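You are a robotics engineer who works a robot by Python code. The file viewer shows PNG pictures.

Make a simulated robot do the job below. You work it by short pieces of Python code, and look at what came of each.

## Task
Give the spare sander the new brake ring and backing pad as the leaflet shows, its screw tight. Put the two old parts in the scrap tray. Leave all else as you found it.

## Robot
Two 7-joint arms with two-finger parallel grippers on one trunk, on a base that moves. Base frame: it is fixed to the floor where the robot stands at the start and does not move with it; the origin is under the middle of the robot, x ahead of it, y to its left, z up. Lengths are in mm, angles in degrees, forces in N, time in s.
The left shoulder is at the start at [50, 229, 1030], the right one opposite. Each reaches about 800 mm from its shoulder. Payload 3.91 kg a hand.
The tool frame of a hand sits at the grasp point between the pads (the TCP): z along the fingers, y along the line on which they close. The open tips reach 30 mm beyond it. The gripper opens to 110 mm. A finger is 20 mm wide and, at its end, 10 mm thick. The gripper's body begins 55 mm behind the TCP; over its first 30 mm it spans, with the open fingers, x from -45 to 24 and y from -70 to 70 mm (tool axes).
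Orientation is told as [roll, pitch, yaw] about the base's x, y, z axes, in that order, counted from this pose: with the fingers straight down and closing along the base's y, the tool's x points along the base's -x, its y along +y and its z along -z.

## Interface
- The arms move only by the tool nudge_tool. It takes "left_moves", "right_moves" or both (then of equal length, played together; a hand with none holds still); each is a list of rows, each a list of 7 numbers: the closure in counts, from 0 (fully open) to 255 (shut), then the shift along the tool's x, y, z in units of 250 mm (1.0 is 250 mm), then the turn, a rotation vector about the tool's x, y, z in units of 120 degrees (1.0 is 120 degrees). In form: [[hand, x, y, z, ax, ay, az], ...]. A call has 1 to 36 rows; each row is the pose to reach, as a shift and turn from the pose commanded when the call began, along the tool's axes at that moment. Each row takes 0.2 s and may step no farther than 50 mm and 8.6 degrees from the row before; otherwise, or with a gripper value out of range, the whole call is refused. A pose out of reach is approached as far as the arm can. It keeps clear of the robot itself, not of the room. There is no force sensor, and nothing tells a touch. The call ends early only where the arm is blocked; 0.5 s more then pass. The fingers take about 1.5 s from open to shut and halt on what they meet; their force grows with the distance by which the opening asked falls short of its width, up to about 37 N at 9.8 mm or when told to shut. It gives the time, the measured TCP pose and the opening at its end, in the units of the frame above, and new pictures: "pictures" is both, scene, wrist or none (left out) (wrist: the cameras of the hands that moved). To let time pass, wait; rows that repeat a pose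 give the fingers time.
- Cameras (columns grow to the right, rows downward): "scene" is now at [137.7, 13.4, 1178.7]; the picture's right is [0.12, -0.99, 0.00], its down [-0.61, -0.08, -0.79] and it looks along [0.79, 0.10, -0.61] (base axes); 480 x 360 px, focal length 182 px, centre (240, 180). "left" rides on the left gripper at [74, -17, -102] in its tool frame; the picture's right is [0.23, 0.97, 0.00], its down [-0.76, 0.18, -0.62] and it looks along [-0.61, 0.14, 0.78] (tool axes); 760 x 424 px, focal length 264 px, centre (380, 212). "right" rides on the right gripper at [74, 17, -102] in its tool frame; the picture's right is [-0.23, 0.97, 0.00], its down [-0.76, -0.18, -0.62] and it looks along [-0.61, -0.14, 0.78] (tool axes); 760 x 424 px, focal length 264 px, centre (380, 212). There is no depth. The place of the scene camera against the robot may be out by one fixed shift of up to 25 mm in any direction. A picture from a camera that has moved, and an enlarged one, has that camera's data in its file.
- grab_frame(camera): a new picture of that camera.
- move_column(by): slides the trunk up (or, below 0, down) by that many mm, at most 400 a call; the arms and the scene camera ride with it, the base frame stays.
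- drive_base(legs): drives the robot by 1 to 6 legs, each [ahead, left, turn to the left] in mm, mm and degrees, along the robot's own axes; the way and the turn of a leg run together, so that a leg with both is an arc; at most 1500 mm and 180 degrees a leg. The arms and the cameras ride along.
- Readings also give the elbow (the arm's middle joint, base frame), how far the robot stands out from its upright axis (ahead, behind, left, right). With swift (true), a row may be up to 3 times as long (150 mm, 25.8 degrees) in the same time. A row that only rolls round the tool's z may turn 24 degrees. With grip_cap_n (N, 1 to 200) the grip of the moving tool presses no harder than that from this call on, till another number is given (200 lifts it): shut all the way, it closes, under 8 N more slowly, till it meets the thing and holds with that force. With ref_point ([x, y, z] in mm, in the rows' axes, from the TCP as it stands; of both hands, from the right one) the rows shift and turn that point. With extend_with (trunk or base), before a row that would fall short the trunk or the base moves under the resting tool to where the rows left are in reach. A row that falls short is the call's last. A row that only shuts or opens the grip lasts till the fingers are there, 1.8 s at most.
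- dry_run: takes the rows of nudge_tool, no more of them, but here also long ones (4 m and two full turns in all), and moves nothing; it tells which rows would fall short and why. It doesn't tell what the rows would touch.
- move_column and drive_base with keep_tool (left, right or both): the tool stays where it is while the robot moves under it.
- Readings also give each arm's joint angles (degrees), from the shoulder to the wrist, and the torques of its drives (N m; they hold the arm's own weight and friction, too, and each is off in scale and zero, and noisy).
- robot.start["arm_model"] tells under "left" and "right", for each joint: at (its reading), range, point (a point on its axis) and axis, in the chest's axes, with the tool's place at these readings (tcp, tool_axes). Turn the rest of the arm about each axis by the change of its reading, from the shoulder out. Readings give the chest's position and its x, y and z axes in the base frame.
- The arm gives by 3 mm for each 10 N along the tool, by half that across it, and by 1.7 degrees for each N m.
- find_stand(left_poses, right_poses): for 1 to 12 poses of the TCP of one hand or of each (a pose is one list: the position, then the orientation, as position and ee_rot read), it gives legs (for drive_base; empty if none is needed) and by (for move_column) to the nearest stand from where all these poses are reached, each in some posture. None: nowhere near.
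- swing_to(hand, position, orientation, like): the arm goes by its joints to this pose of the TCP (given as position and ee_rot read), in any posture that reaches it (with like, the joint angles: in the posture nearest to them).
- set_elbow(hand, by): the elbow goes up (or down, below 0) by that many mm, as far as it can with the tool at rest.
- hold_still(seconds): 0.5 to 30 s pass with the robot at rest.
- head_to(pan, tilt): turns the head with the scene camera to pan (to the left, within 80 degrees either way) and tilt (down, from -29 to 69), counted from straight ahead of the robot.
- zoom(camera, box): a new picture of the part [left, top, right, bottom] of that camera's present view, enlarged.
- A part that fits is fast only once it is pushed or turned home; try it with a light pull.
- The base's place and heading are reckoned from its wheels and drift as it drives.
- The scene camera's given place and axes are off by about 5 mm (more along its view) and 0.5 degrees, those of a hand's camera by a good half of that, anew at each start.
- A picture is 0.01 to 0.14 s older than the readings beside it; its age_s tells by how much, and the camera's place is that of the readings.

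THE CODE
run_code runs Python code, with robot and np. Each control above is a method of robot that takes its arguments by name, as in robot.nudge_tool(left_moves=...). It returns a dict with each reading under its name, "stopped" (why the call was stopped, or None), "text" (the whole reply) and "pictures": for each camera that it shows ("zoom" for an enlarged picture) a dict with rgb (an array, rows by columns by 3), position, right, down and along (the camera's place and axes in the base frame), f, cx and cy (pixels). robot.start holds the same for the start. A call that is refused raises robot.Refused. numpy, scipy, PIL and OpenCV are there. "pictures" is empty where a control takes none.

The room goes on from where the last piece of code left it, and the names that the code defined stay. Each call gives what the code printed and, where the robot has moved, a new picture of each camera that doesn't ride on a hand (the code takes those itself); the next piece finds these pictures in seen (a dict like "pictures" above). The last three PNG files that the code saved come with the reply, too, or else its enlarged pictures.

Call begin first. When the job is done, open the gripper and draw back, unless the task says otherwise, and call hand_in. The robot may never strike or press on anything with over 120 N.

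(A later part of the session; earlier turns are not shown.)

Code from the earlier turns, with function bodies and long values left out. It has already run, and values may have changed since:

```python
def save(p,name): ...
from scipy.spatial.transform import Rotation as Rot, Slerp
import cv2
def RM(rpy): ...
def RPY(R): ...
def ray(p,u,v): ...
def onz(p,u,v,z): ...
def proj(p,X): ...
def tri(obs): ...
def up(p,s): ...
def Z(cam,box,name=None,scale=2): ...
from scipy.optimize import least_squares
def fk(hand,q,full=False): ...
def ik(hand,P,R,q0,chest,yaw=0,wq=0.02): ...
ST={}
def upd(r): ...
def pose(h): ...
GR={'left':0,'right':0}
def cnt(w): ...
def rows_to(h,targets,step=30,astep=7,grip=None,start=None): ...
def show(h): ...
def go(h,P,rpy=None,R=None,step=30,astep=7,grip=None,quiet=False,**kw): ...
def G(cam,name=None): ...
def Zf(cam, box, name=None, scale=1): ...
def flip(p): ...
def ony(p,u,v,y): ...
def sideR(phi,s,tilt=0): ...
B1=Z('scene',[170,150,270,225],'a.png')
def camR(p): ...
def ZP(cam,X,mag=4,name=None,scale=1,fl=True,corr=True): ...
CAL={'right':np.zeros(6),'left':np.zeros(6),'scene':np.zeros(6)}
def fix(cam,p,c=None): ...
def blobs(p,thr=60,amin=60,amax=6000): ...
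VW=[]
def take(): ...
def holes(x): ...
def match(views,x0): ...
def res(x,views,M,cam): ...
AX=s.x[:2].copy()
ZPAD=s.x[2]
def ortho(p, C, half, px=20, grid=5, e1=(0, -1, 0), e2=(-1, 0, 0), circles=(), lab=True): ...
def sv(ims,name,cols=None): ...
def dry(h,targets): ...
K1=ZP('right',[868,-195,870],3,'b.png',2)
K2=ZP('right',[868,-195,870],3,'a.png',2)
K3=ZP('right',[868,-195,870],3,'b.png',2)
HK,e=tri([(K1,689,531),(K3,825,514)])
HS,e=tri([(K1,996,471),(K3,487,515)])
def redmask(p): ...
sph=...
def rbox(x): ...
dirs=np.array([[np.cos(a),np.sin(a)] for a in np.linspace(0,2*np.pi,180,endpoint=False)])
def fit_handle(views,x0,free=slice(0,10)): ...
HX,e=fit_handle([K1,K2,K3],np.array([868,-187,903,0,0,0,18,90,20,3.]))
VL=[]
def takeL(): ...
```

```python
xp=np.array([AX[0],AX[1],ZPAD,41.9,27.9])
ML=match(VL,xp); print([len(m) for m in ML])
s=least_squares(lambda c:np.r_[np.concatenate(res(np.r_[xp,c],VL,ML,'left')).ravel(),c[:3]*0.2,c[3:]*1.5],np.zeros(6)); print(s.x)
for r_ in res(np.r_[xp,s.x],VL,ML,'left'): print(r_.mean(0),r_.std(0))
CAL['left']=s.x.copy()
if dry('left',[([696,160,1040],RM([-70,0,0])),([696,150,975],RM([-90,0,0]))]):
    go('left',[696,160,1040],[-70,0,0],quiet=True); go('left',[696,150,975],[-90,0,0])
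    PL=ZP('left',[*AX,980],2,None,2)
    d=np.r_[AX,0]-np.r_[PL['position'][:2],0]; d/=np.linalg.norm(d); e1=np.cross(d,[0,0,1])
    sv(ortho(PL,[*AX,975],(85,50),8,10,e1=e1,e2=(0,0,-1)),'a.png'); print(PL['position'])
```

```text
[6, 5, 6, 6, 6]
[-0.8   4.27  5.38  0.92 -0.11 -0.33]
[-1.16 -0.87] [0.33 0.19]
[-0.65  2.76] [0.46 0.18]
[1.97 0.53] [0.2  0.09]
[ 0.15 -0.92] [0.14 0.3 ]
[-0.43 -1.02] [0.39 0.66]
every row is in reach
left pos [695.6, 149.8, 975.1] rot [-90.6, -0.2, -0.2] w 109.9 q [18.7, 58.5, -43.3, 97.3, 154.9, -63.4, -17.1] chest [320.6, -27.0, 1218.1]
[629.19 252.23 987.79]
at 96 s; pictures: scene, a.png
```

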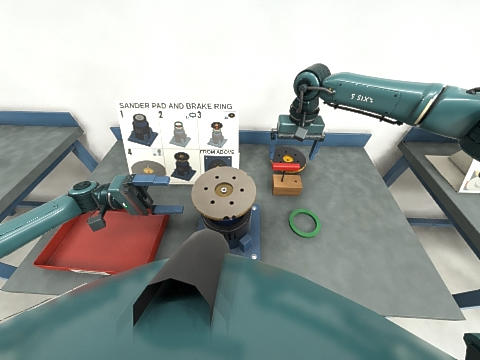

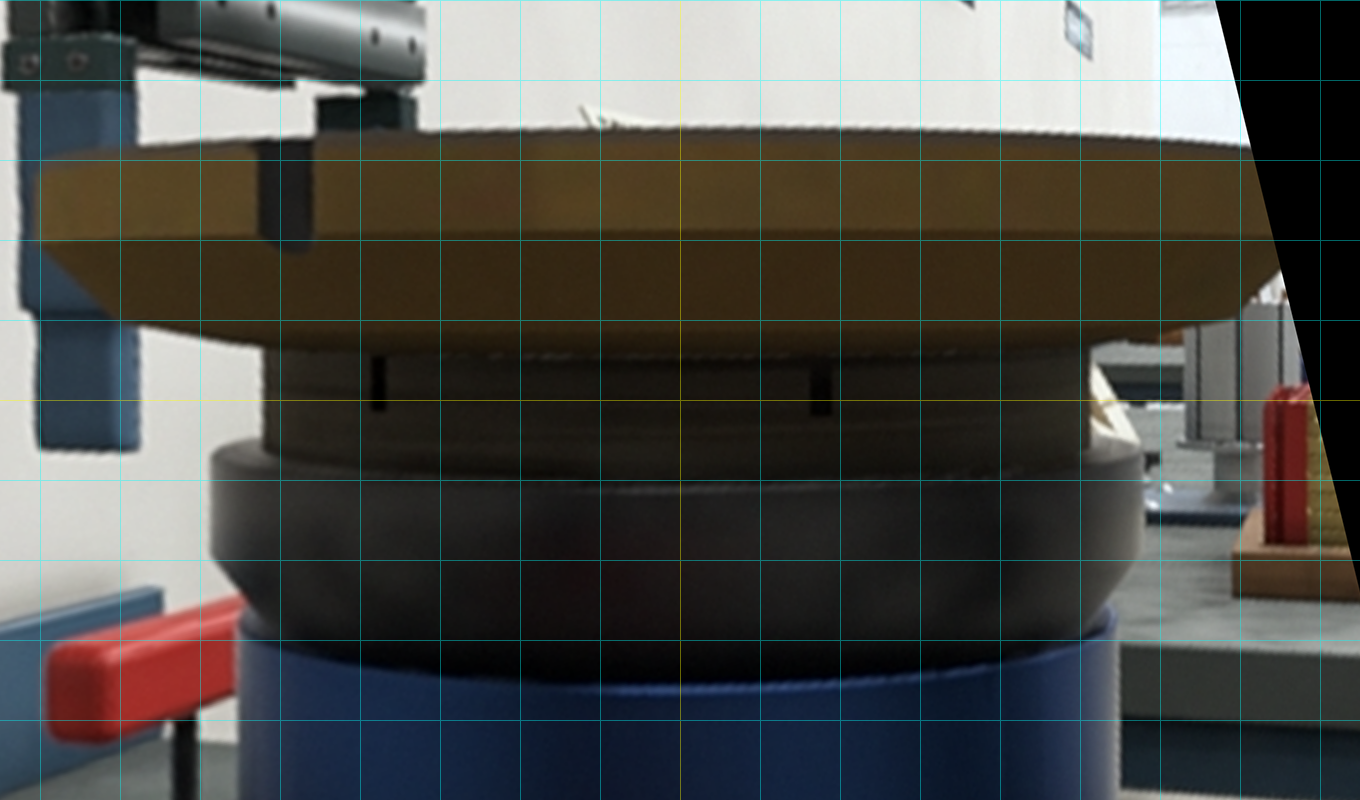

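```python
def fitcal(V,M,cam):
    f=lambda y:np.r_[np.concatenate(res(np.r_[y[:3],41.9,y[3],y[4:]],V,M,cam)).ravel(),y[4:7]*0.1,y[7:]*1.0]
    s=least_squares(f,np.r_[AX,ZPAD,27.9,np.zeros(6)],loss='soft_l1',f_scale=0.7); y=s.x; print(y)
    for r_ in res(np.r_[y[:3],41.9,y[3],y[4:]],V,M,cam): print(r_.mean(0),r_.std(0))
    return y
yL=fitcal(VL,ML,'left')
q=ZP('scene',[*AX,ZPAD],5,corr=False); b=blobs(q,80); print(np.array([onz(q,u,v,1005) for u,v in b[:,:2]]).mean(0),len(b))
b=blobs(B1,80,200,20000); print(np.array([onz(B1,u,v,1005) for u,v in b[:,:2]]))
print(ST['robot x, y, heading'])
```

```text
[ 698.01    2.81 1002.61   27.29   -1.35    1.65    8.38    0.21    0.19
    0.27]
[-0.3  -1.14] [0.18 0.21]
[0.63 0.65] [0.12 0.07]
[-0.28  0.64] [0.12 0.03]
[ 0.15 -0.23] [0.11 0.09]
[-0.01 -0.07] [0.03 0.24]
[ 731.62   25.19 1005.  ] 9
[[ 664.57   -4.98 1005.  ]
 [ 666.21   37.22 1005.  ]
 [ 700.27  -27.65 1005.  ]
 [ 703.47   56.73 1005.  ]
 [ 737.49   -8.09 1005.  ]
 [ 739.06   34.09 1005.  ]
 [ 781.22   27.76 1005.  ]
 [ 781.4    42.78 1005.  ]
 [ 804.73   68.26 1005.  ]
 [ 811.04  136.65 1005.  ]
 [ 810.91  136.55 1005.  ]
 [ 827.15   28.67 1005.  ]
 [ 827.14   28.82 1005.  ]]
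[325.0, -24.5, 0.8]
at 96 s; pictures: 154_zoom.png
```

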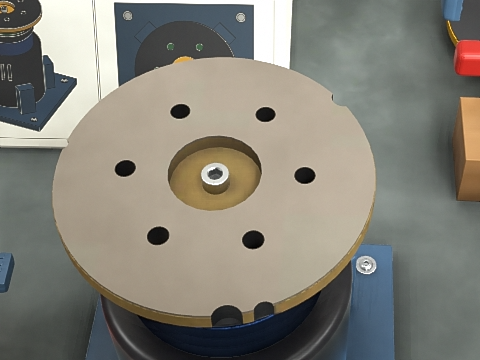

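```python
def padfit(p,C=None,z=None,thr=80,tol=25,r0=41.9):
    C=AX if C is None else C; z=ZPAD if z is None else z
    b=blobs(p,thr,40,30000); P=np.array([onz(p,u,v,z) for u,v in b[:,:2]])[:,:2]
    best=None
    for i in range(len(P)):
        for j in range(i):
            d=P[i]-P[j];L=np.linalg.norm(d)
            if L<30 or L>2*r0+3: continue
            h=np.sqrt(max(r0**2-L*L/4,0))
            for sg in(1,-1):
                c=(P[i]+P[j])/2+sg*h*np.array([-d[1],d[0]])/L
                if np.linalg.norm(c-C[:2])>tol: continue
                ok=np.abs(np.linalg.norm(P-c,axis=1)-r0)<2.5
                if best is None or ok.sum()>best[0].sum(): best=(ok,c)
    ok,c=best; Q=P[ok]; a=np.angle(np.exp(6j*np.arctan2(*(Q-c).T[::-1])).sum(),deg=True)/6
    k=np.round((np.degrees(np.arctan2(*(Q-c).T[::-1]))-a)/60)
    f=lambda y:(Q-y[:2]-y[2]*np.c_[np.cos(np.radians(y[3]+60*k)),np.sin(np.radians(y[3]+60*k))]).ravel()
    s=least_squares(f,[*c,r0,a]); return np.r_[s.x,ok.sum(),np.abs(s.fun).max()]
print(padfit(q),padfit(B1))
CAL['left']=yL[4:].copy()
PL=ZP('left',[*AX,980],2,None,2)
d=np.r_[AX,0]-np.r_[PL['position'][:2],0]; d/=np.linalg.norm(d); e1=np.cross(d,[0,0,1])
sv(ortho(PL,[698,2.8,975],(85,50),8,10,e1=e1,e2=(0,0,-1)),'a.png')
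go('left',[697,125,993],[-90,0,0],grip=cnt(45))
p=flip(fix('left',G('left'))); save(p,'b.png')
```

```text
[701.52  14.38  42.16  27.65   6.     0.13] [701.73  14.54  42.15  27.69   6.     0.12]
left pos [698.7, 124.8, 991.4] rot [-89.6, 0.0, 0.1] w 45.0 q [16.7, 55.0, -37.6, 101.9, 147.5, -59.7, -8.6] chest [321.5, -27.2, 1220.4]
at 97 s; pictures: scene, a.png, b.png
```

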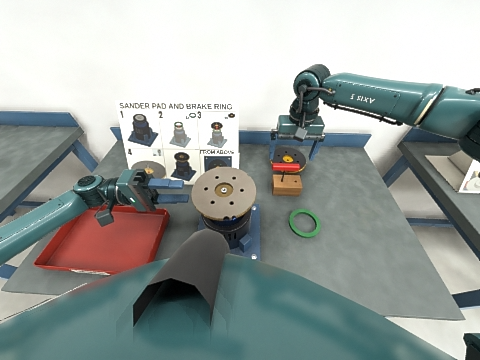

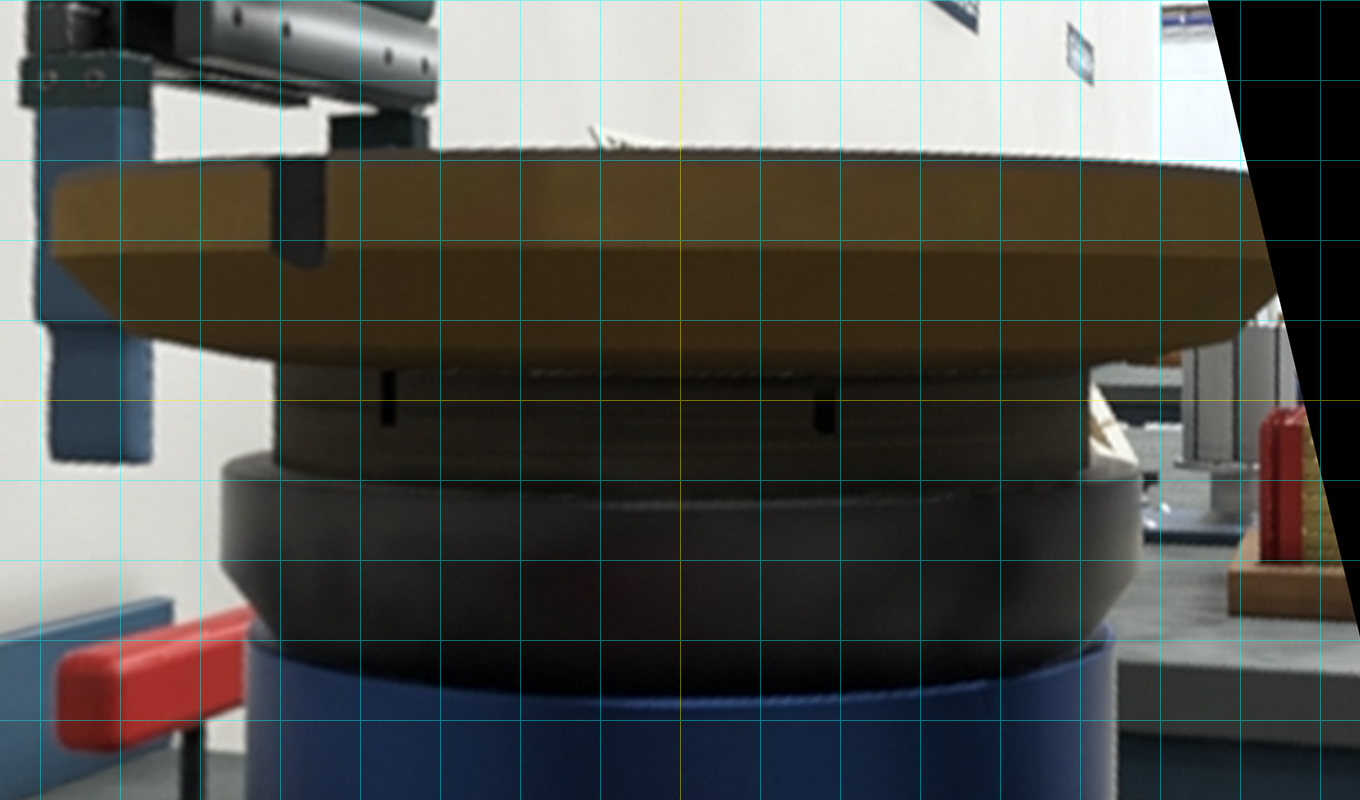

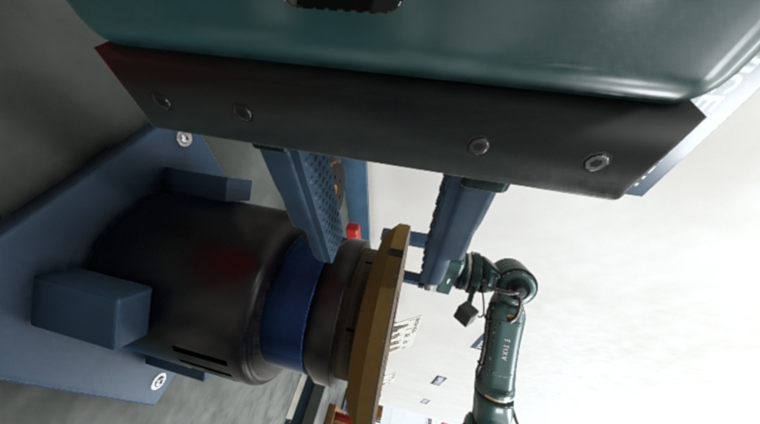

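```python
def rel(h,d=(0,0,0),rv=(0,0,0),n=None,grip=None,hold=0,ref=None,quiet=False,step=20,astep=7,**kw):
    # d: world shift mm, rv: world rotation vector deg, relative to the commanded pose; ref: tool-frame point to turn about
    P,R=pose(h); d=np.array(d,float); rv=np.array(rv,float)
    if grip is not None: GR[h]=grip
    n=n or max(1,int(np.ceil(max(np.linalg.norm(d)/step,np.linalg.norm(rv)/astep))))
    rows=[[float(GR[h]),*map(float,R.T@d*i/n/250),*map(float,R.T@rv*i/n/120)] for i in range(1,n+1)]
    rows+= [rows[-1]]*hold
    if ref is not None: kw['ref_point']=[float(x) for x in ref]
    r=upd(robot.nudge_tool(**{h+'_moves':rows},**kw))
    if not quiet: show(h)
    return r
def grip(h,w=None,c=None,cap=None,hold=2):
    GR[h]=cnt(w) if c is None else c
    kw={} if cap is None else {'grip_cap_n':cap}
    r=upd(robot.nudge_tool(**{h+'_moves':[[float(GR[h]),0,0,0,0,0,0]]*(1+hold)},**kw)); show(h); return r
def settle(h,P,rpy=None,R=None,tol=0.5,atol=0.25,it=3):
    if rpy is not None: R=RM(rpy)
    for i in range(it):
        p,r=pose(h); d=np.array(P,float)-p; rv=np.degrees(Rot.from_matrix(R@r.T).as_rotvec())
        if np.linalg.norm(d)<tol and np.linalg.norm(rv)<atol: break
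        rel(h,d,rv,quiet=True)
    show(h)
go('left',[697,95,993],[-90,0,0],step=10,quiet=True); settle('left',[697,94.5,993],[-90,0,0],tol=0.8)
p=ZP('left',[697,65,993],2.5); p['rgb']=np.rot90(p['rgb']); save(p,'a.png')
```

```text
left pos [697.4, 94.0, 993.4] rot [-90.1, 0.0, 0.1] w 45.0 q [17.9, 51.8, -39.6, 103.9, 144.5, -55.6, -6.4] chest [321.5, -27.3, 1220.4]
at 99 s; pictures: scene, a.png
```

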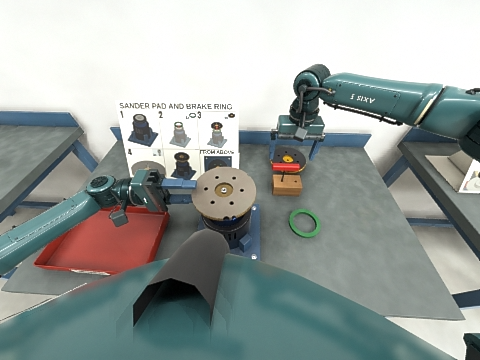

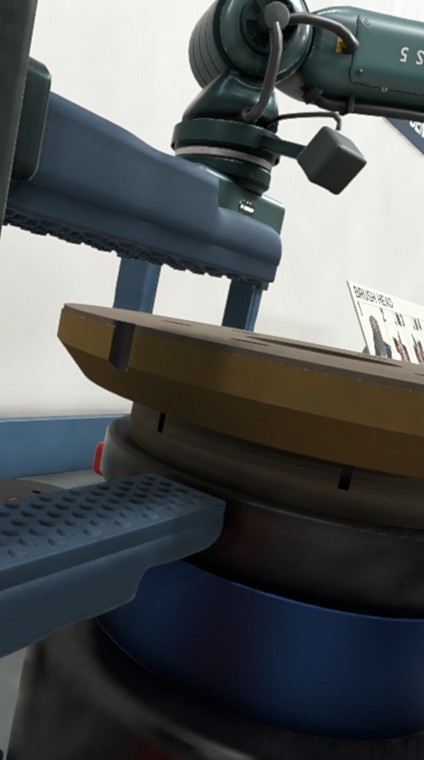

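```python
go('right',[868.8,-184.9,960],[0,0,-2.1],quiet=True); settle('right',[868.8,-184.9,960],[0,0,-2.1])
K4=ZP('right',[868.8,-184.9,890],2.5,None,2)
rel('right',[0,0,-53],step=12,quiet=True); settle('right',[868.8,-184.9,907],[0,0,-2.1],tol=0.4)
K5=ZP('right',[868.8,-184.9,880],2,'a.png',2)
x,e=fit_handle([K1,K2,K3,K4],HX); print(x,e)
show('left')
```

```text
right pos [869.8, -185.9, 959.3] rot [0.0, -0.1, -2.1] w 110.0 q [83.4, 30.1, -92.4, 76.2, -94.2, 83.1, -130.7] chest [321.4, -27.3, 1220.4]
right pos [869.2, -186.6, 906.2] rot [0.1, 0.0, -2.2] w 110.0 q [78.4, 28.3, -94.1, 72.4, -97.0, 77.9, -132.1] chest [321.5, -27.3, 1220.4]
[ 868.72 -185.19  902.29   -0.04    1.79   -2.12   17.52   90.41   21.78
    4.8 ] 0.40518844642269697
left pos [697.4, 94.0, 993.3] rot [-90.1, 0.0, 0.1] w 45.0 q [17.8, 51.8, -39.6, 103.9, 144.5, -55.6, -6.4] chest [321.5, -27.3, 1220.4]
at 104 s; pictures: scene, a.png
```

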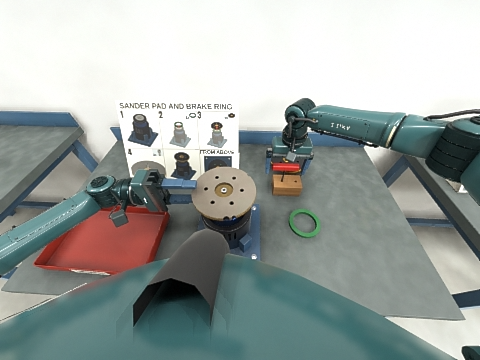

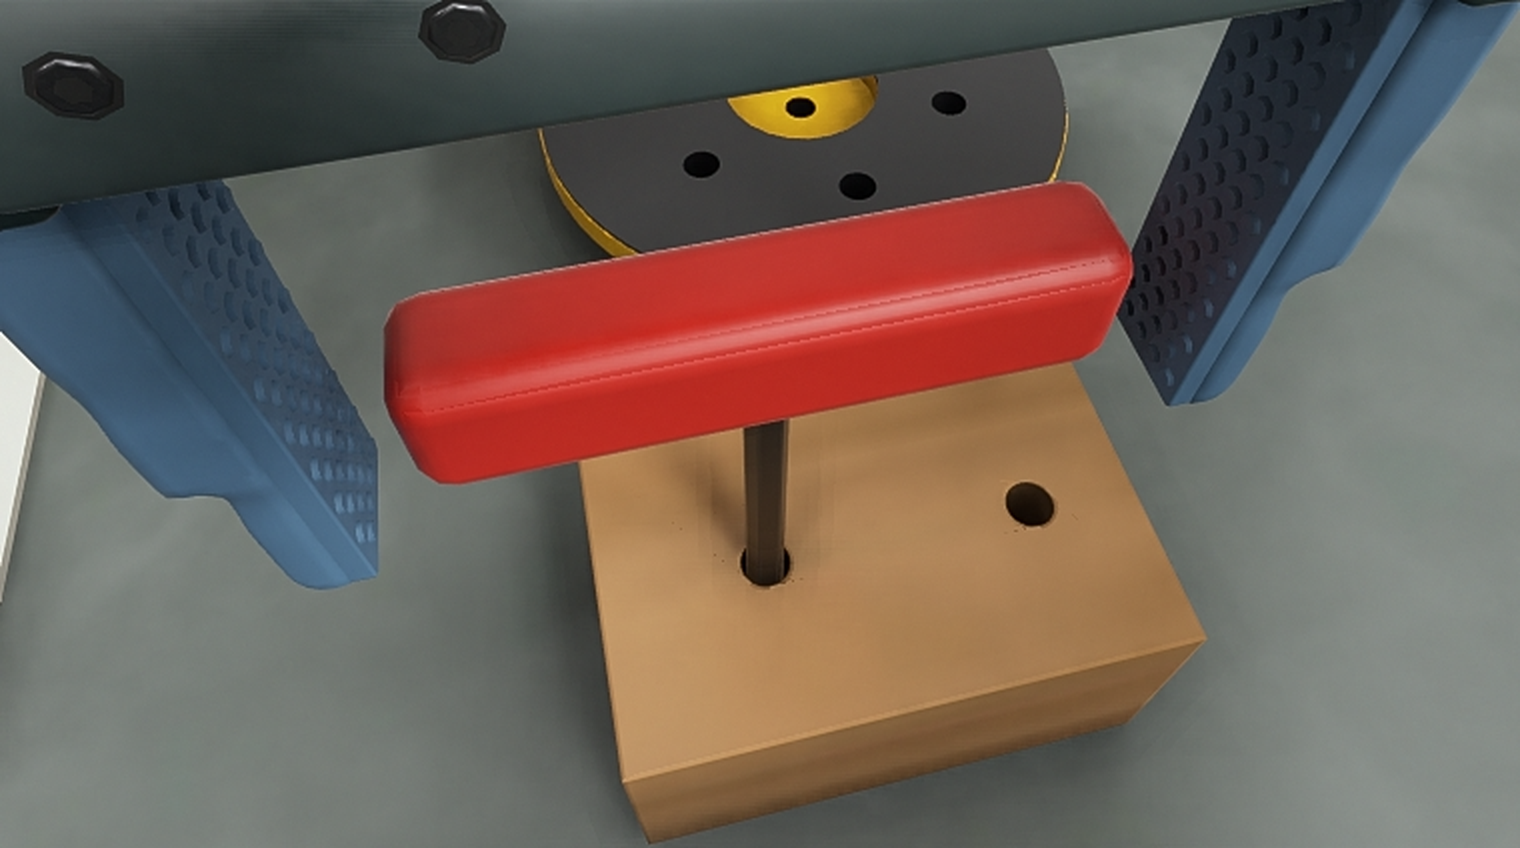

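```python
def holeat(X,cam='right',mag=6,thr=60,tol=5):
    q=ZP(cam,X,mag); b=blobs(q,thr,100,60000); P=np.array([onz(q,u,v,X[2]) for u,v in b[:,:2]]); j=np.linalg.norm(P-X,axis=1).argmin(); return P[j]
for d in [(0,0,0),(0,0,0),(0,.5,0),(0,.5,0),(0,.5,0),(0,.5,0),(0,-.5,0),(0,-.5,0),(-.5,0,0),(-.5,0,0),(.5,0,0),(.5,0,0),(0,0,0)]:
    rel('right',d,quiet=True); Hh=holeat(HS); p=pose('right')[0]
    print(d,p,ST['right_ee_rot'],'hole',Hh[:2],'visual pos',(p-(Hh-HS))[:2],ST['t'])
```

```text
(0, 0, 0) [ 869.3 -186.7  906.3] [0.1, 0.0, -2.2] hole [ 867.27 -235.91] visual pos [ 868.91 -185.74] 104.4
(0, 0, 0) [ 869.3 -186.8  906.4] [0.1, 0.0, -2.2] hole [ 867.26 -235.86] visual pos [ 868.92 -185.88] 104.7
(0, 0.5, 0) [ 869.3 -186.8  906.4] [0.1, 0.0, -2.2] hole [ 867.27 -235.83] visual pos [ 868.91 -185.91] 105.0
(0, 0.5, 0) [ 869.3 -186.8  906.4] [0.0, 0.0, -2.2] hole [ 867.27 -235.91] visual pos [ 868.91 -185.84] 105.3
(0, 0.5, 0) [ 869.  -185.5  907.4] [0.0, 0.0, -2.1] hole [ 866.05 -234.86] visual pos [ 869.83 -185.58] 105.7
(0, 0.5, 0) [ 869.2 -184.1  906.4] [0.0, 0.0, -2.2] hole [ 866.9  -235.85] visual pos [ 869.18 -183.19] 106.2
(0, -0.5, 0) [ 870.  -185.3  906.9] [0.0, 0.0, -2.2] hole [ 866.75 -235.25] visual pos [ 870.13 -184.99] 106.6
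(0, -0.5, 0) [ 869.7 -185.   907. ] [0.0, 0.1, -2.1] hole [ 867.51 -234.84] visual pos [ 869.07 -185.1 ] 107.3
(-0.5, 0, 0) [ 868.6 -186.6  907.1] [0.0, 0.1, -2.1] hole [ 866.31 -235.74] visual pos [ 869.17 -185.8 ] 107.7
(-0.5, 0, 0) [ 868.7 -186.7  907.1] [0.0, 0.1, -2.1] hole [ 866.25 -235.8 ] visual pos [ 869.33 -185.84] 108.0
(0.5, 0, 0) [ 868.5 -185.1  906.5] [0.0, 0.1, -2.1] hole [ 867.99 -236.12] visual pos [ 867.39 -183.92] 108.5
(0.5, 0, 0) [ 868.5 -185.2  906.5] [0.0, -0.1, -2.2] hole [ 867.96 -236.17] visual pos [ 867.42 -183.97] 108.8
(0, 0, 0) [ 868.5 -185.1  906.5] [0.0, 0.0, -2.0] hole [ 867.98 -236.19] visual pos [ 867.4  -183.85] 109.1
at 109 s; pictures: scene, 210_zoom.png, 213_zoom.png, 216_zoom.png
```

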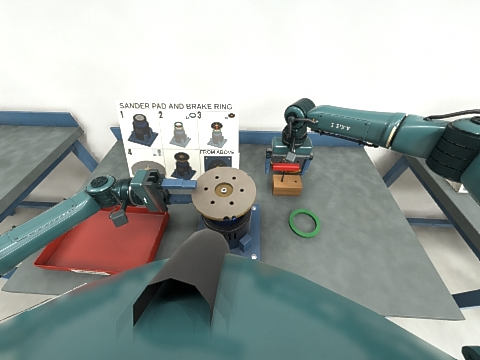

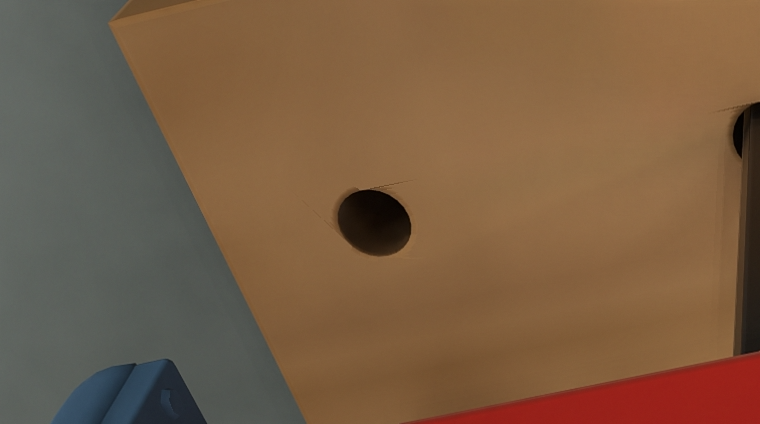

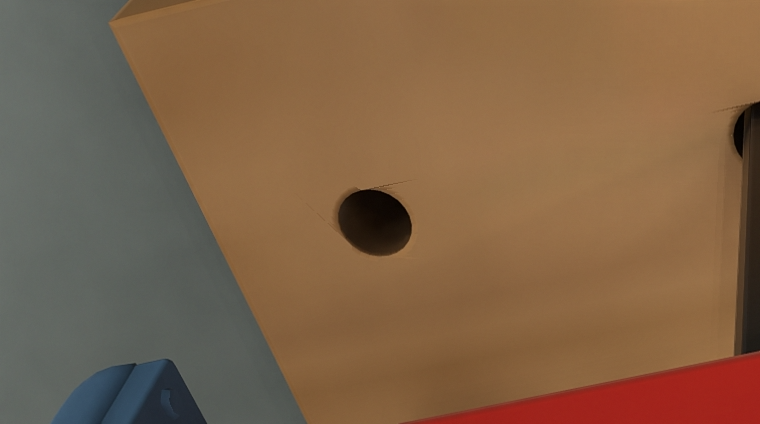

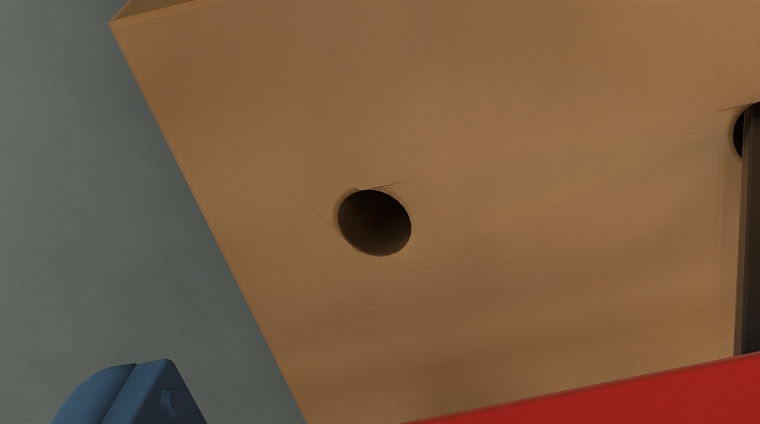

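```python
p0=robot.start['pictures']
CM={}
for h in('left','right'):
    acc=[]
    for v in (VW if h=='right' else VL):
        q=v[0];R=RM(v[3]);acc.append((R.T@(np.array(q['position'])-v[2]),R.T@camR(q)))
    CM[h]=(np.mean([a[0] for a in acc],0),Rot.from_matrix([a[1] for a in acc]).mean().as_matrix()); print(h,CM[h][0],CM[h][1].ravel())
def TZ(h,Xt,mag=4,scale=1,fl=True):
    # zoom about a tool-frame point; returned picture has its camera data in the TOOL frame (free of reading noise)
    base={'position':CM[h][0],'right':CM[h][1][:,0],'down':CM[h][1][:,1],'along':CM[h][1][:,2],'f':264.3,'cx':380.,'cy':212.}
    base=fix(h,base); u,v=proj(base,Xt); W,H=760,424; w=W/mag;hh=H/mag
    l=int(round(np.clip(u-w/2,0,W-w)));t=int(round(np.clip(v-hh/2,0,H-hh)))
    q=Z(h,[l,t,l+int(w),t+int(hh)],None,scale); q=dict(q)
    for k in('position','right','down','along'): q[k]=base[k]
    return flip(q) if fl else q
def handle_tool():
    q=TZ('right',[0,0,10],2,2); x0=np.array([0,0,4.5,0,0,0,*HX[6:]]); x,e=fit_handle([q],x0,free=[0,1,2,5]); return x[:6],e
print(handle_tool())
```

```text
left [  73.63  -17.41 -101.94] [ 0.23 -0.76 -0.61  0.97  0.18  0.14  0.   -0.62  0.78]
right [  73.53   16.47 -102.65] [-0.23 -0.76 -0.61  0.97 -0.18 -0.14 -0.   -0.62  0.78]
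(array([-2.03, -0.91,  4.87,  0.  ,  0.  ,  0.1 ]), np.float64(0.2649476805902517))
at 109 s; pictures: 218_zoom.png
```

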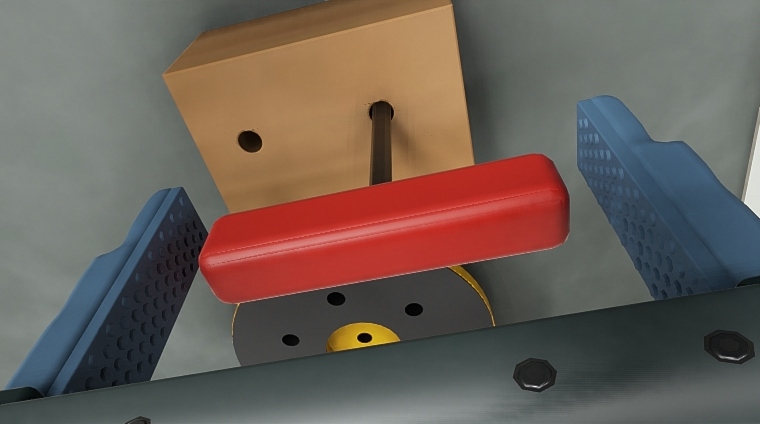

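```python
for i in range(4):
    x,e=handle_tool(); print(x,e)
    if abs(x[0])<0.5 and abs(x[1])<0.6: break
    rel('right',pose('right')[1]@np.array([x[0],x[1],0])*0.8,quiet=True)
grip('right',c=255,cap=200,hold=3)
print(handle_tool())
KEYPICK=pose('right')
rel('right',[0,0,20],step=5); rel('right',[0,0,45],step=10)
print(handle_tool())
q=TZ('right',[0,0,90],3,2); save(q,'a.png')
```

```text
[-1.96 -0.84  4.77  0.    0.    0.11] 0.2243620480623975
[0.35 0.18 4.55 0.   0.   0.06] 0.2565784465014418
right pos [871.3, -186.5, 906.7] rot [0.2, 0.1, -2.0] w 89.4 q [78.4, 28.3, -94.0, 72.2, -96.9, 77.9, -132.5] chest [321.5, -27.2, 1220.4]
(array([-0.62, -1.74,  6.33,  0.  ,  0.  ,  0.55]), np.float64(0.7013841814419903))
right pos [871.5, -184.4, 925.9] rot [0.1, 0.1, -2.0] w 89.4 q [80.2, 28.8, -93.3, 73.4, -96.0, 79.9, -132.0] chest [321.4, -27.3, 1220.4]
right pos [870.9, -187.0, 972.6] rot [0.0, 0.0, -2.0] w 89.4 q [84.3, 30.1, -91.5, 76.1, -93.7, 84.6, -131.2] chest [321.5, -27.2, 1220.4]
(array([-0.69, -1.84,  6.45,  0.  ,  0.  ,  0.56]), np.float64(0.7227748754370049))
at 114 s; pictures: scene, a.png
```

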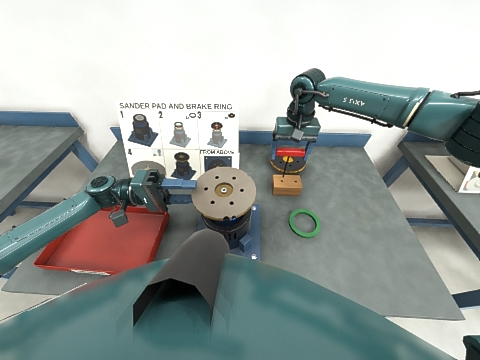

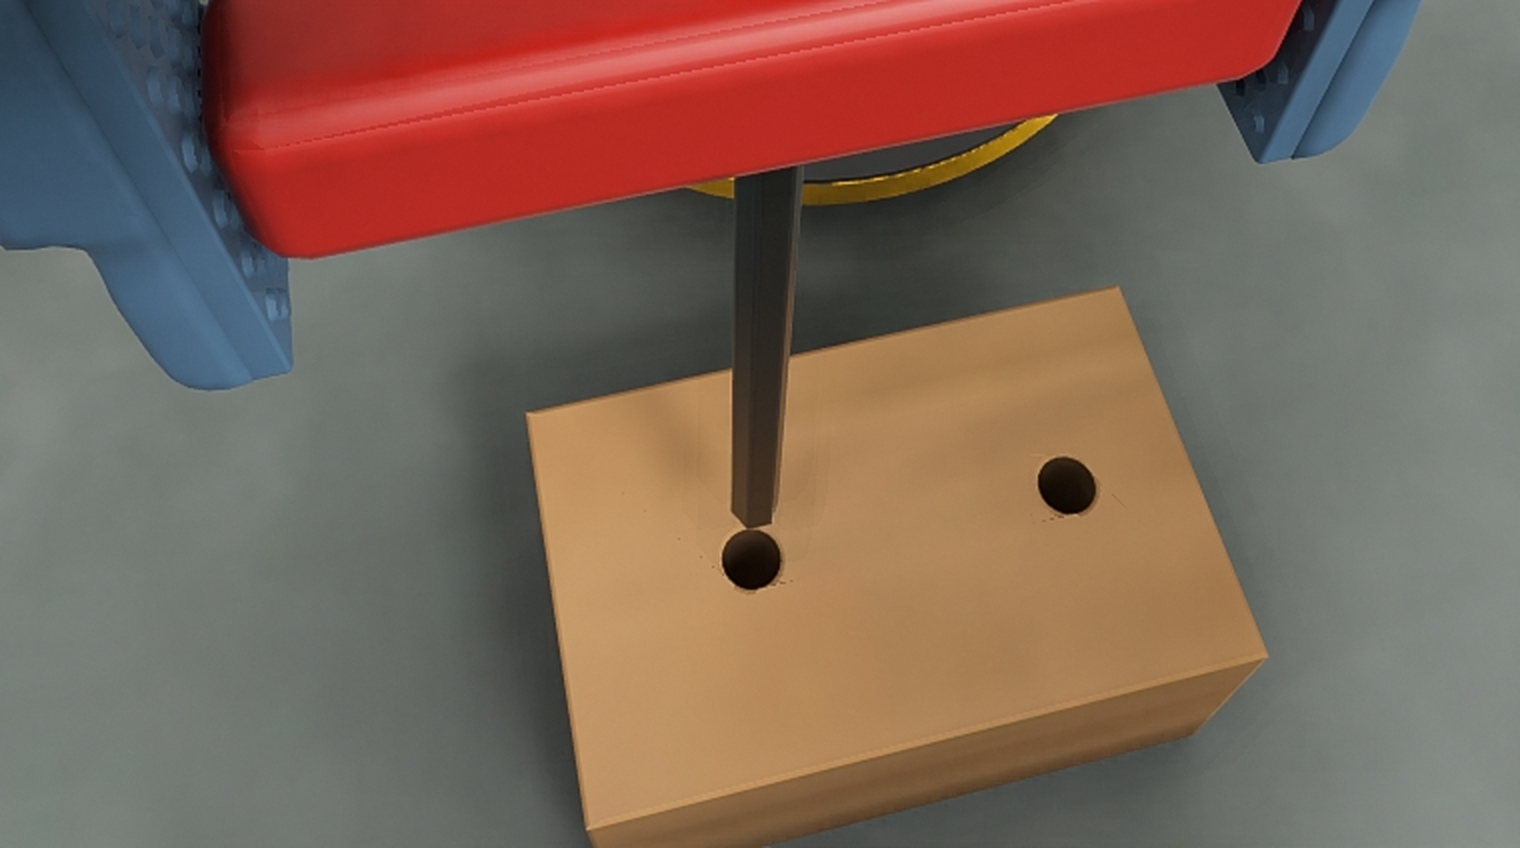

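```python
def onplane(p,u,v,n,c):
    o,d=ray(p,u,v); n=np.array(n,float); return o+d*(c-o@n)/(d@n)
print('tip corner',onplane(q,751,528,[1,0,0],3.46),'shaft top',onplane(q,761,175,[1,0,0],3.46))
print(holeat(HK),holeat(HS))
go('right',[868,-185,1170],[0,0,-2],quiet=True)
dry('right',[([696,2,1170],RM([0,0,-62])),([696,2,1140],None)])
go('right',[696,2,1170],[0,0,-62]); show('left')
grip('left',c=255,cap=200,hold=3)
print(ST['left_joint torques'])
go('right',[696,2,1145],[0,0,-62],step=10)
a=ZP('left',[*AX,1030],2.5); a['rgb']=np.rot90(a['rgb']); b=ZP('right',[*AX,1005],3); sv([a,b],'a.png')
```

```text
tip corner [  3.46   2.   117.22] shaft top [ 3.46  0.75 22.26]
[ 869.76 -186.08  830.25] [ 867.73 -235.96  830.96]
every row is in reach
right pos [698.8, 1.8, 1167.9] rot [0.0, -0.2, -62.1] w 89.4 q [108.0, 11.3, -84.7, 96.5, -71.4, 96.6, -30.2] chest [321.6, -27.5, 1220.4]
left pos [697.2, 94.0, 992.5] rot [-90.1, 0.0, 0.1] w 45.0 q [17.8, 51.8, -39.5, 103.8, 144.6, -55.8, -6.5] chest [321.6, -27.5, 1220.4]
left pos [697.2, 95.6, 994.0] rot [-90.0, 0.1, -0.4] w 18.3 q [18.3, 51.6, -39.6, 103.5, 144.5, -56.4, -6.3] chest [321.3, -27.3, 1220.4]
[7.89, 6.77, 3.92, 2.16, 0.4, 0.04, 0.04]
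right pos [695.5, 3.8, 1145.0] rot [-0.1, -0.1, -62.0] w 89.4 q [106.0, 11.4, -86.2, 98.0, -73.5, 94.7, -29.5] chest [321.3, -27.3, 1220.4]
at 120 s; pictures: scene, a.png
```

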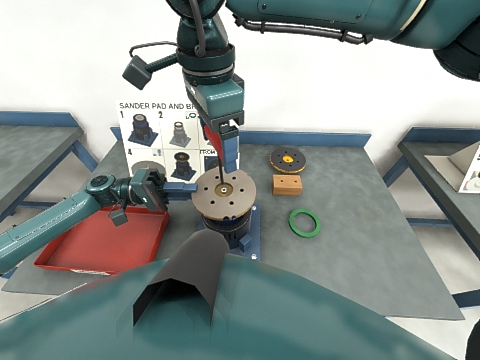

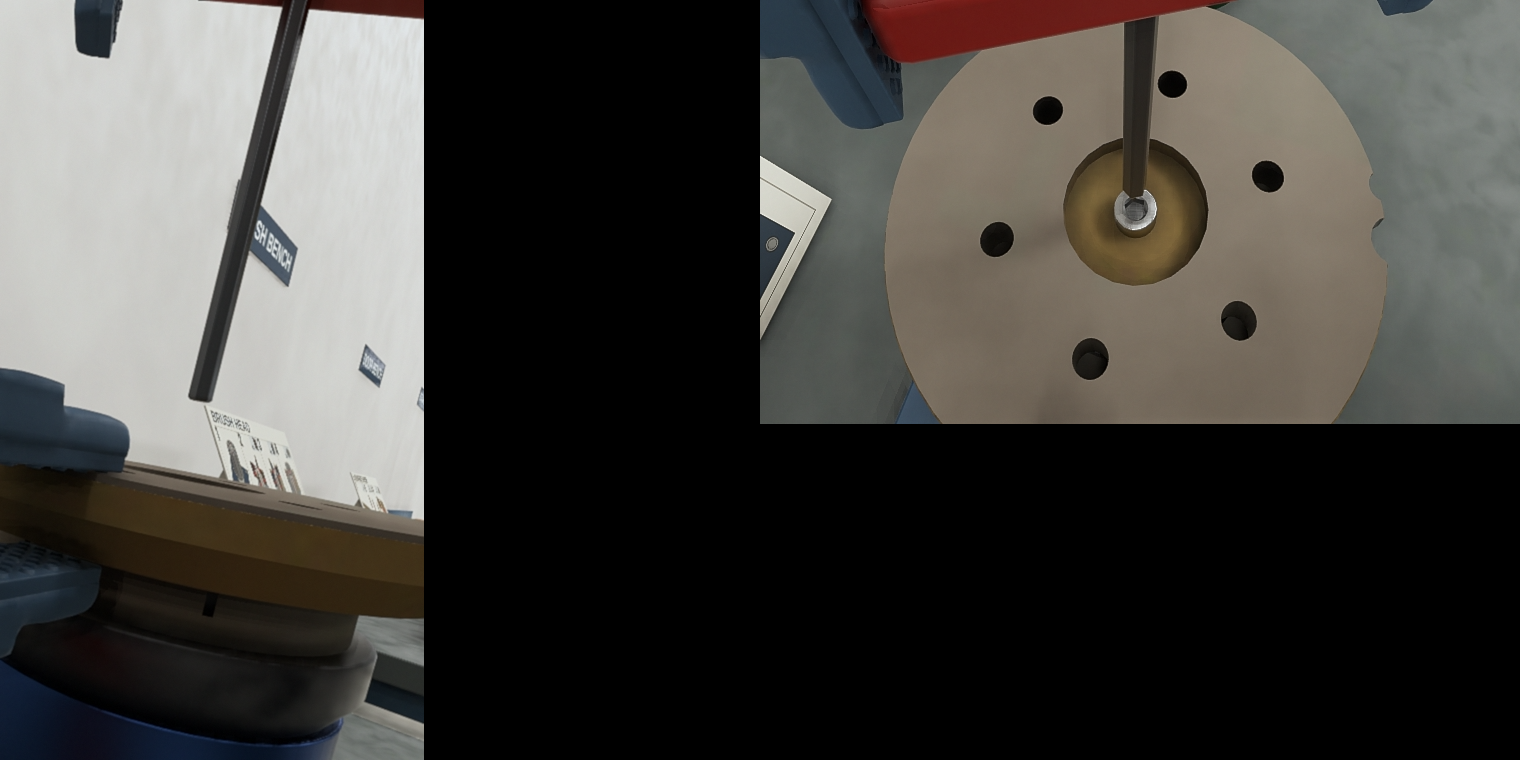

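```python
def pad_tool(q,x0=None,thr=80):
    # pad centre in tool frame from the dust holes; q is a TZ picture
    P,R=pose('right'); b=blobs(q,thr,40,30000)
    C0=R.T@(np.r_[AX,ZPAD]-P) if x0 is None else x0
    n=R.T@np.array([0,0,1.]); W=np.array([R@(onplane(q,u,v,n,n@C0)-C0) for u,v in b[:,:2]])
    ok=np.abs(np.linalg.norm(W,axis=1)-41.9)<6; W=W[ok];b=b[ok]
    an=np.degrees(np.arctan2(W[:,1],W[:,0])); a=np.angle(np.exp(6j*np.radians(an)).sum(),deg=True)/6; k=np.round((an-a)/60)
    def f(y):
        t=np.radians(y[3]+60*k); X=y[:3]+(41.9*np.c_[np.cos(t),np.sin(t),0*t])@R
        return (proj(q,X)-b[:,:2]).ravel()
    s=least_squares(f,[*C0,a],loss='soft_l1'); return s.x[:3],s.x[3],len(b),np.abs(s.fun).max()
go('right',[696,2,1135],[0,0,-152],step=10)
rel('right',[0,0,-6],step=3)
q=TZ('right',[0,0,122],3); print(pad_tool(q))
q6=TZ('right',[0,0,120],6); 
a=ZP('left',[*AX,1010],6,None,2); d=np.r_[AX,0]-np.r_[a['position'][:2],0]; d/=np.linalg.norm(d); e1=np.cross(d,[0,0,1]); print(a['position'],d)
sv(ortho(a,[698,2.8,1010],(28,20),22,5,e1=e1,e2=(0,0,-1)),'a.png'); sv(up(q6,2),'b.png')
```

```text
right pos [695.8, 0.3, 1135.4] rot [0.0, 0.1, -152.1] w 89.4 q [112.7, 12.2, -95.0, 99.6, -68.2, 86.4, 58.5] chest [321.2, -27.3, 1220.7]
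right pos [695.5, -0.7, 1130.2] rot [-0.1, 0.1, -151.9] w 89.4 q [112.1, 12.2, -95.4, 100.1, -68.9, 85.7, 58.7] chest [321.3, -27.3, 1220.7]
(array([  3.04,  -1.6 , 124.23]), np.float64(27.800293882234666), 5, np.float64(0.18905356520070882))
[ 631.21  190.73 1009.94] [ 0.32 -0.95  0.  ]
at 124 s; pictures: scene, a.png, b.png
```

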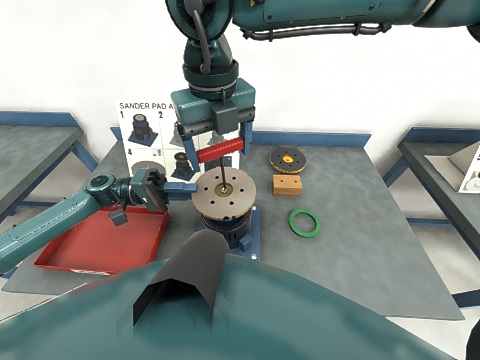

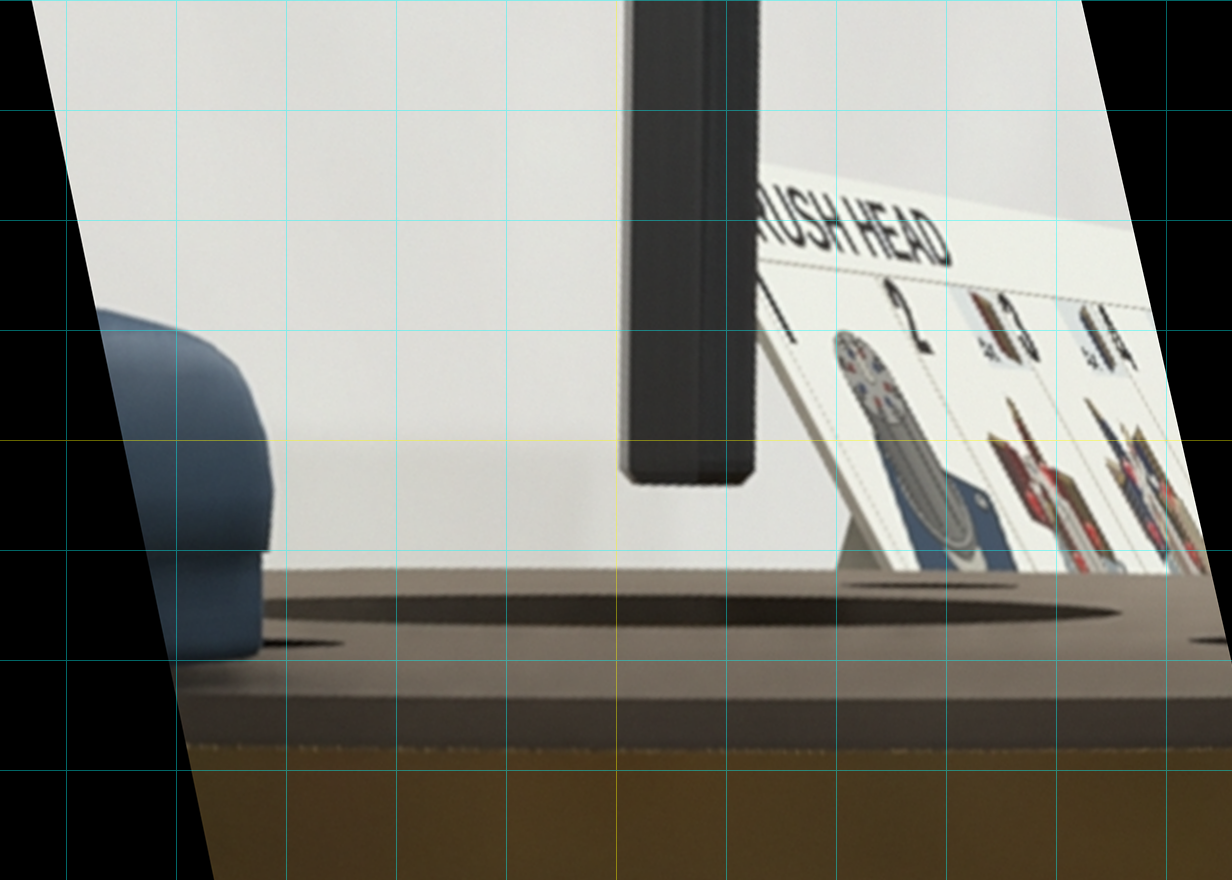

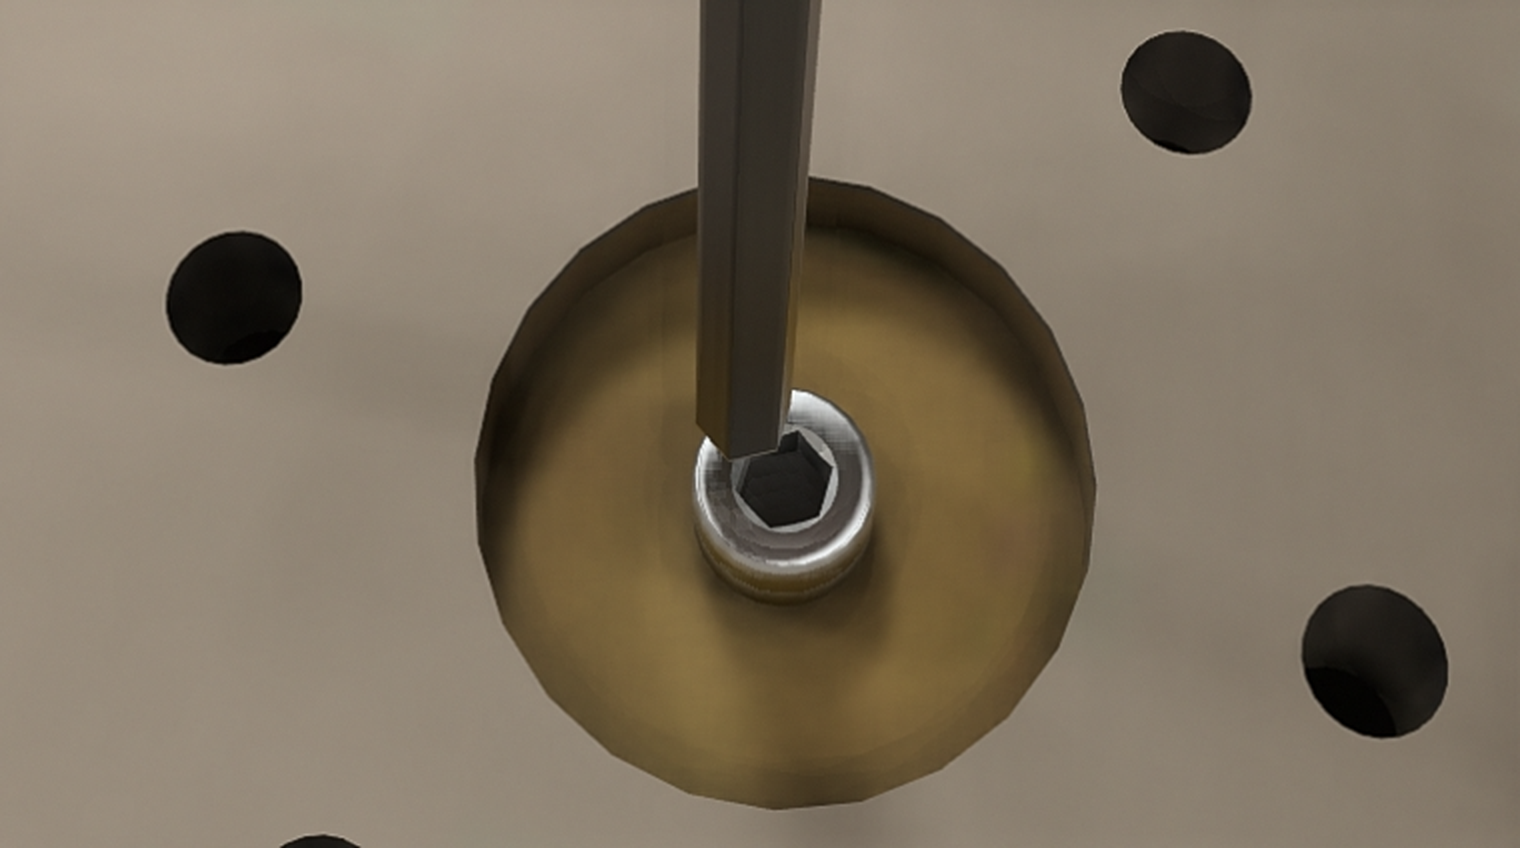

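```python
Q=up(q6,2)
cs=np.array([onplane(Q,u,v,[0,0,1],117.8) for u,v in [(697,421),(730,459),(777,448)]]); print(cs); print('centre',cs[0]+cs[2]-cs[1])
for z in(123.2,124.2):
    so=np.array([onplane(Q,u,v,[0,0,1],z) for u,v in [(738,492),(772,527),(819,517),(832,470),(797,433)]]); print(z,(so[0]+so[3]+so[1]+so[4])/4, np.degrees(np.arctan2(*(so[1]-so[4])[[1,0]])))
sv(ortho(q6,[3.04,-1.6,125.2],10,35,1,e1=(0,-1,0),e2=(1,0,0),circles=(6.5,3.6)),'a.png')
```

```text
[[  0.23   4.01 117.8 ]
 [  3.26   2.37 117.8 ]
 [  3.26  -0.95 117.8 ]]
centre [  0.23   0.7  117.8 ]
123.2 [  3.81  -1.42 123.2 ] 28.653494025680324
124.2 [  3.5  -1.5 124.2] 28.6534940256803
at 124 s; pictures: a.png
```

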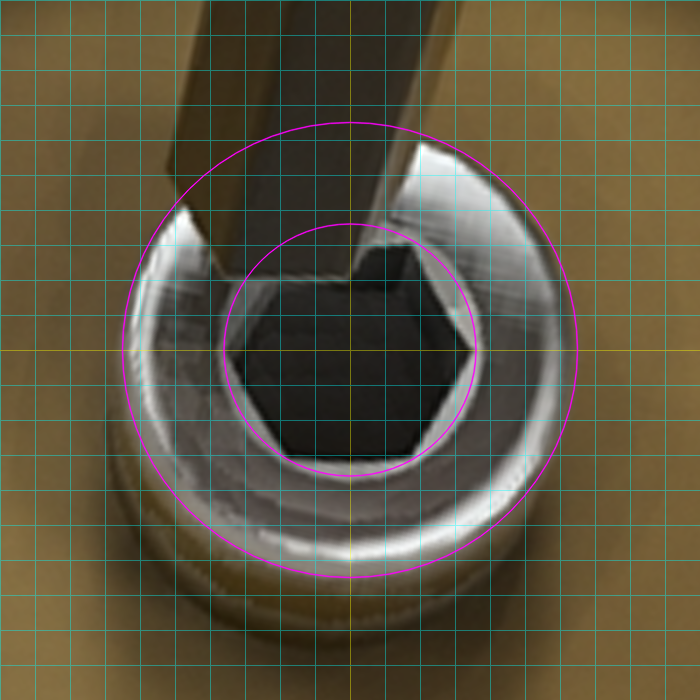

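```python
TIP=np.array([0.3,0.7,118.5])
def look(mag=3):
    global LQ
    LQ=TZ('right',[0,0,122],mag); C,a,n,e=pad_tool(LQ); R=pose('right')[1]
    w=R@(C-TIP)   # world vector from tip to pad-top centre
    return w,a,n,e
def servo(h_above,tol=0.35,it=8,verbose=True):
    for i in range(it):
        w,a,n,e=look()
        if verbose: print(' err',w,'padang',round(a,1),n,round(e,2))
        dz=w[2]+h_above
        if np.linalg.norm(w[:2])<tol and abs(dz)<1.0: break
        rel('right',[*(w[:2]*0.8),dz*0.8 if abs(dz)>0.7 else 0],quiet=True,hold=1)
    return w
def yawnow(h='right'):
    y=ST[h+'_ee_rot'][2]; return y-360 if y>100 else y
def level(yaw,h='right'):
    rv=np.degrees(Rot.from_matrix(RM([0,0,yaw])@pose(h)[1].T).as_rotvec()); rel(h,rv=rv,ref=TIP,quiet=True,hold=1)
rel('right',rv=[0,0,-58.6],ref=TIP,astep=12); level(-210.5); show('right')
servo(2)
for i in range(3):
    w,a,n,e=look(); rel('right',[*(w[:2]*0.5),-2.0],quiet=True,hold=1); print(look(),ST['right_position'],ST['right_ee_rot'],ST['right_joint torques'])
sv(TZ('right',[0,0,120],6,2),'a.png')
```

```text
right pos [696.0, 0.3, 1129.8] rot [-0.2, 0.2, 149.5] w 89.4 q [118.5, 11.1, -102.2, 99.9, -63.3, 79.8, 114.7] chest [321.2, -27.3, 1220.5]
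right pos [695.9, 0.4, 1129.8] rot [-0.1, 0.1, 149.6] w 89.4 q [118.5, 11.0, -102.2, 99.9, -63.3, 79.8, 114.5] chest [321.3, -27.3, 1220.5]
 err [ 1.71  3.19 -5.89] padang 27.8 5 0.27
 err [ 0.04 -0.08 -2.55] padang 27.8 5 0.3
(array([ 0.28, -0.18, -0.96]), np.float64(27.77966519496567), 5, np.float64(0.35134773836048794)) [697.5, 4.9, 1124.7] [-0.1, 0.0, 149.6] [12.03, 1.04, 4.86, -2.4, -0.21, -0.11, 0.0]
(array([-0.56, -0.27,  1.37]), np.float64(27.78478695085591), 6, np.float64(0.40130841121879257)) [697.7, 5.6, 1121.9] [-0.1, 0.0, 149.6] [12.46, 1.06, 4.78, -2.37, -0.2, -0.15, 0.04]
(array([0.2 , 0.02, 3.26]), np.float64(27.773820221993255), 5, np.float64(0.33270622201618494)) [697.5, 2.8, 1121.3] [-0.3, 0.1, 149.6] [11.83, 0.92, 4.8, -2.65, 0.08, 0.18, -0.11]
at 128 s; pictures: scene, a.png
```

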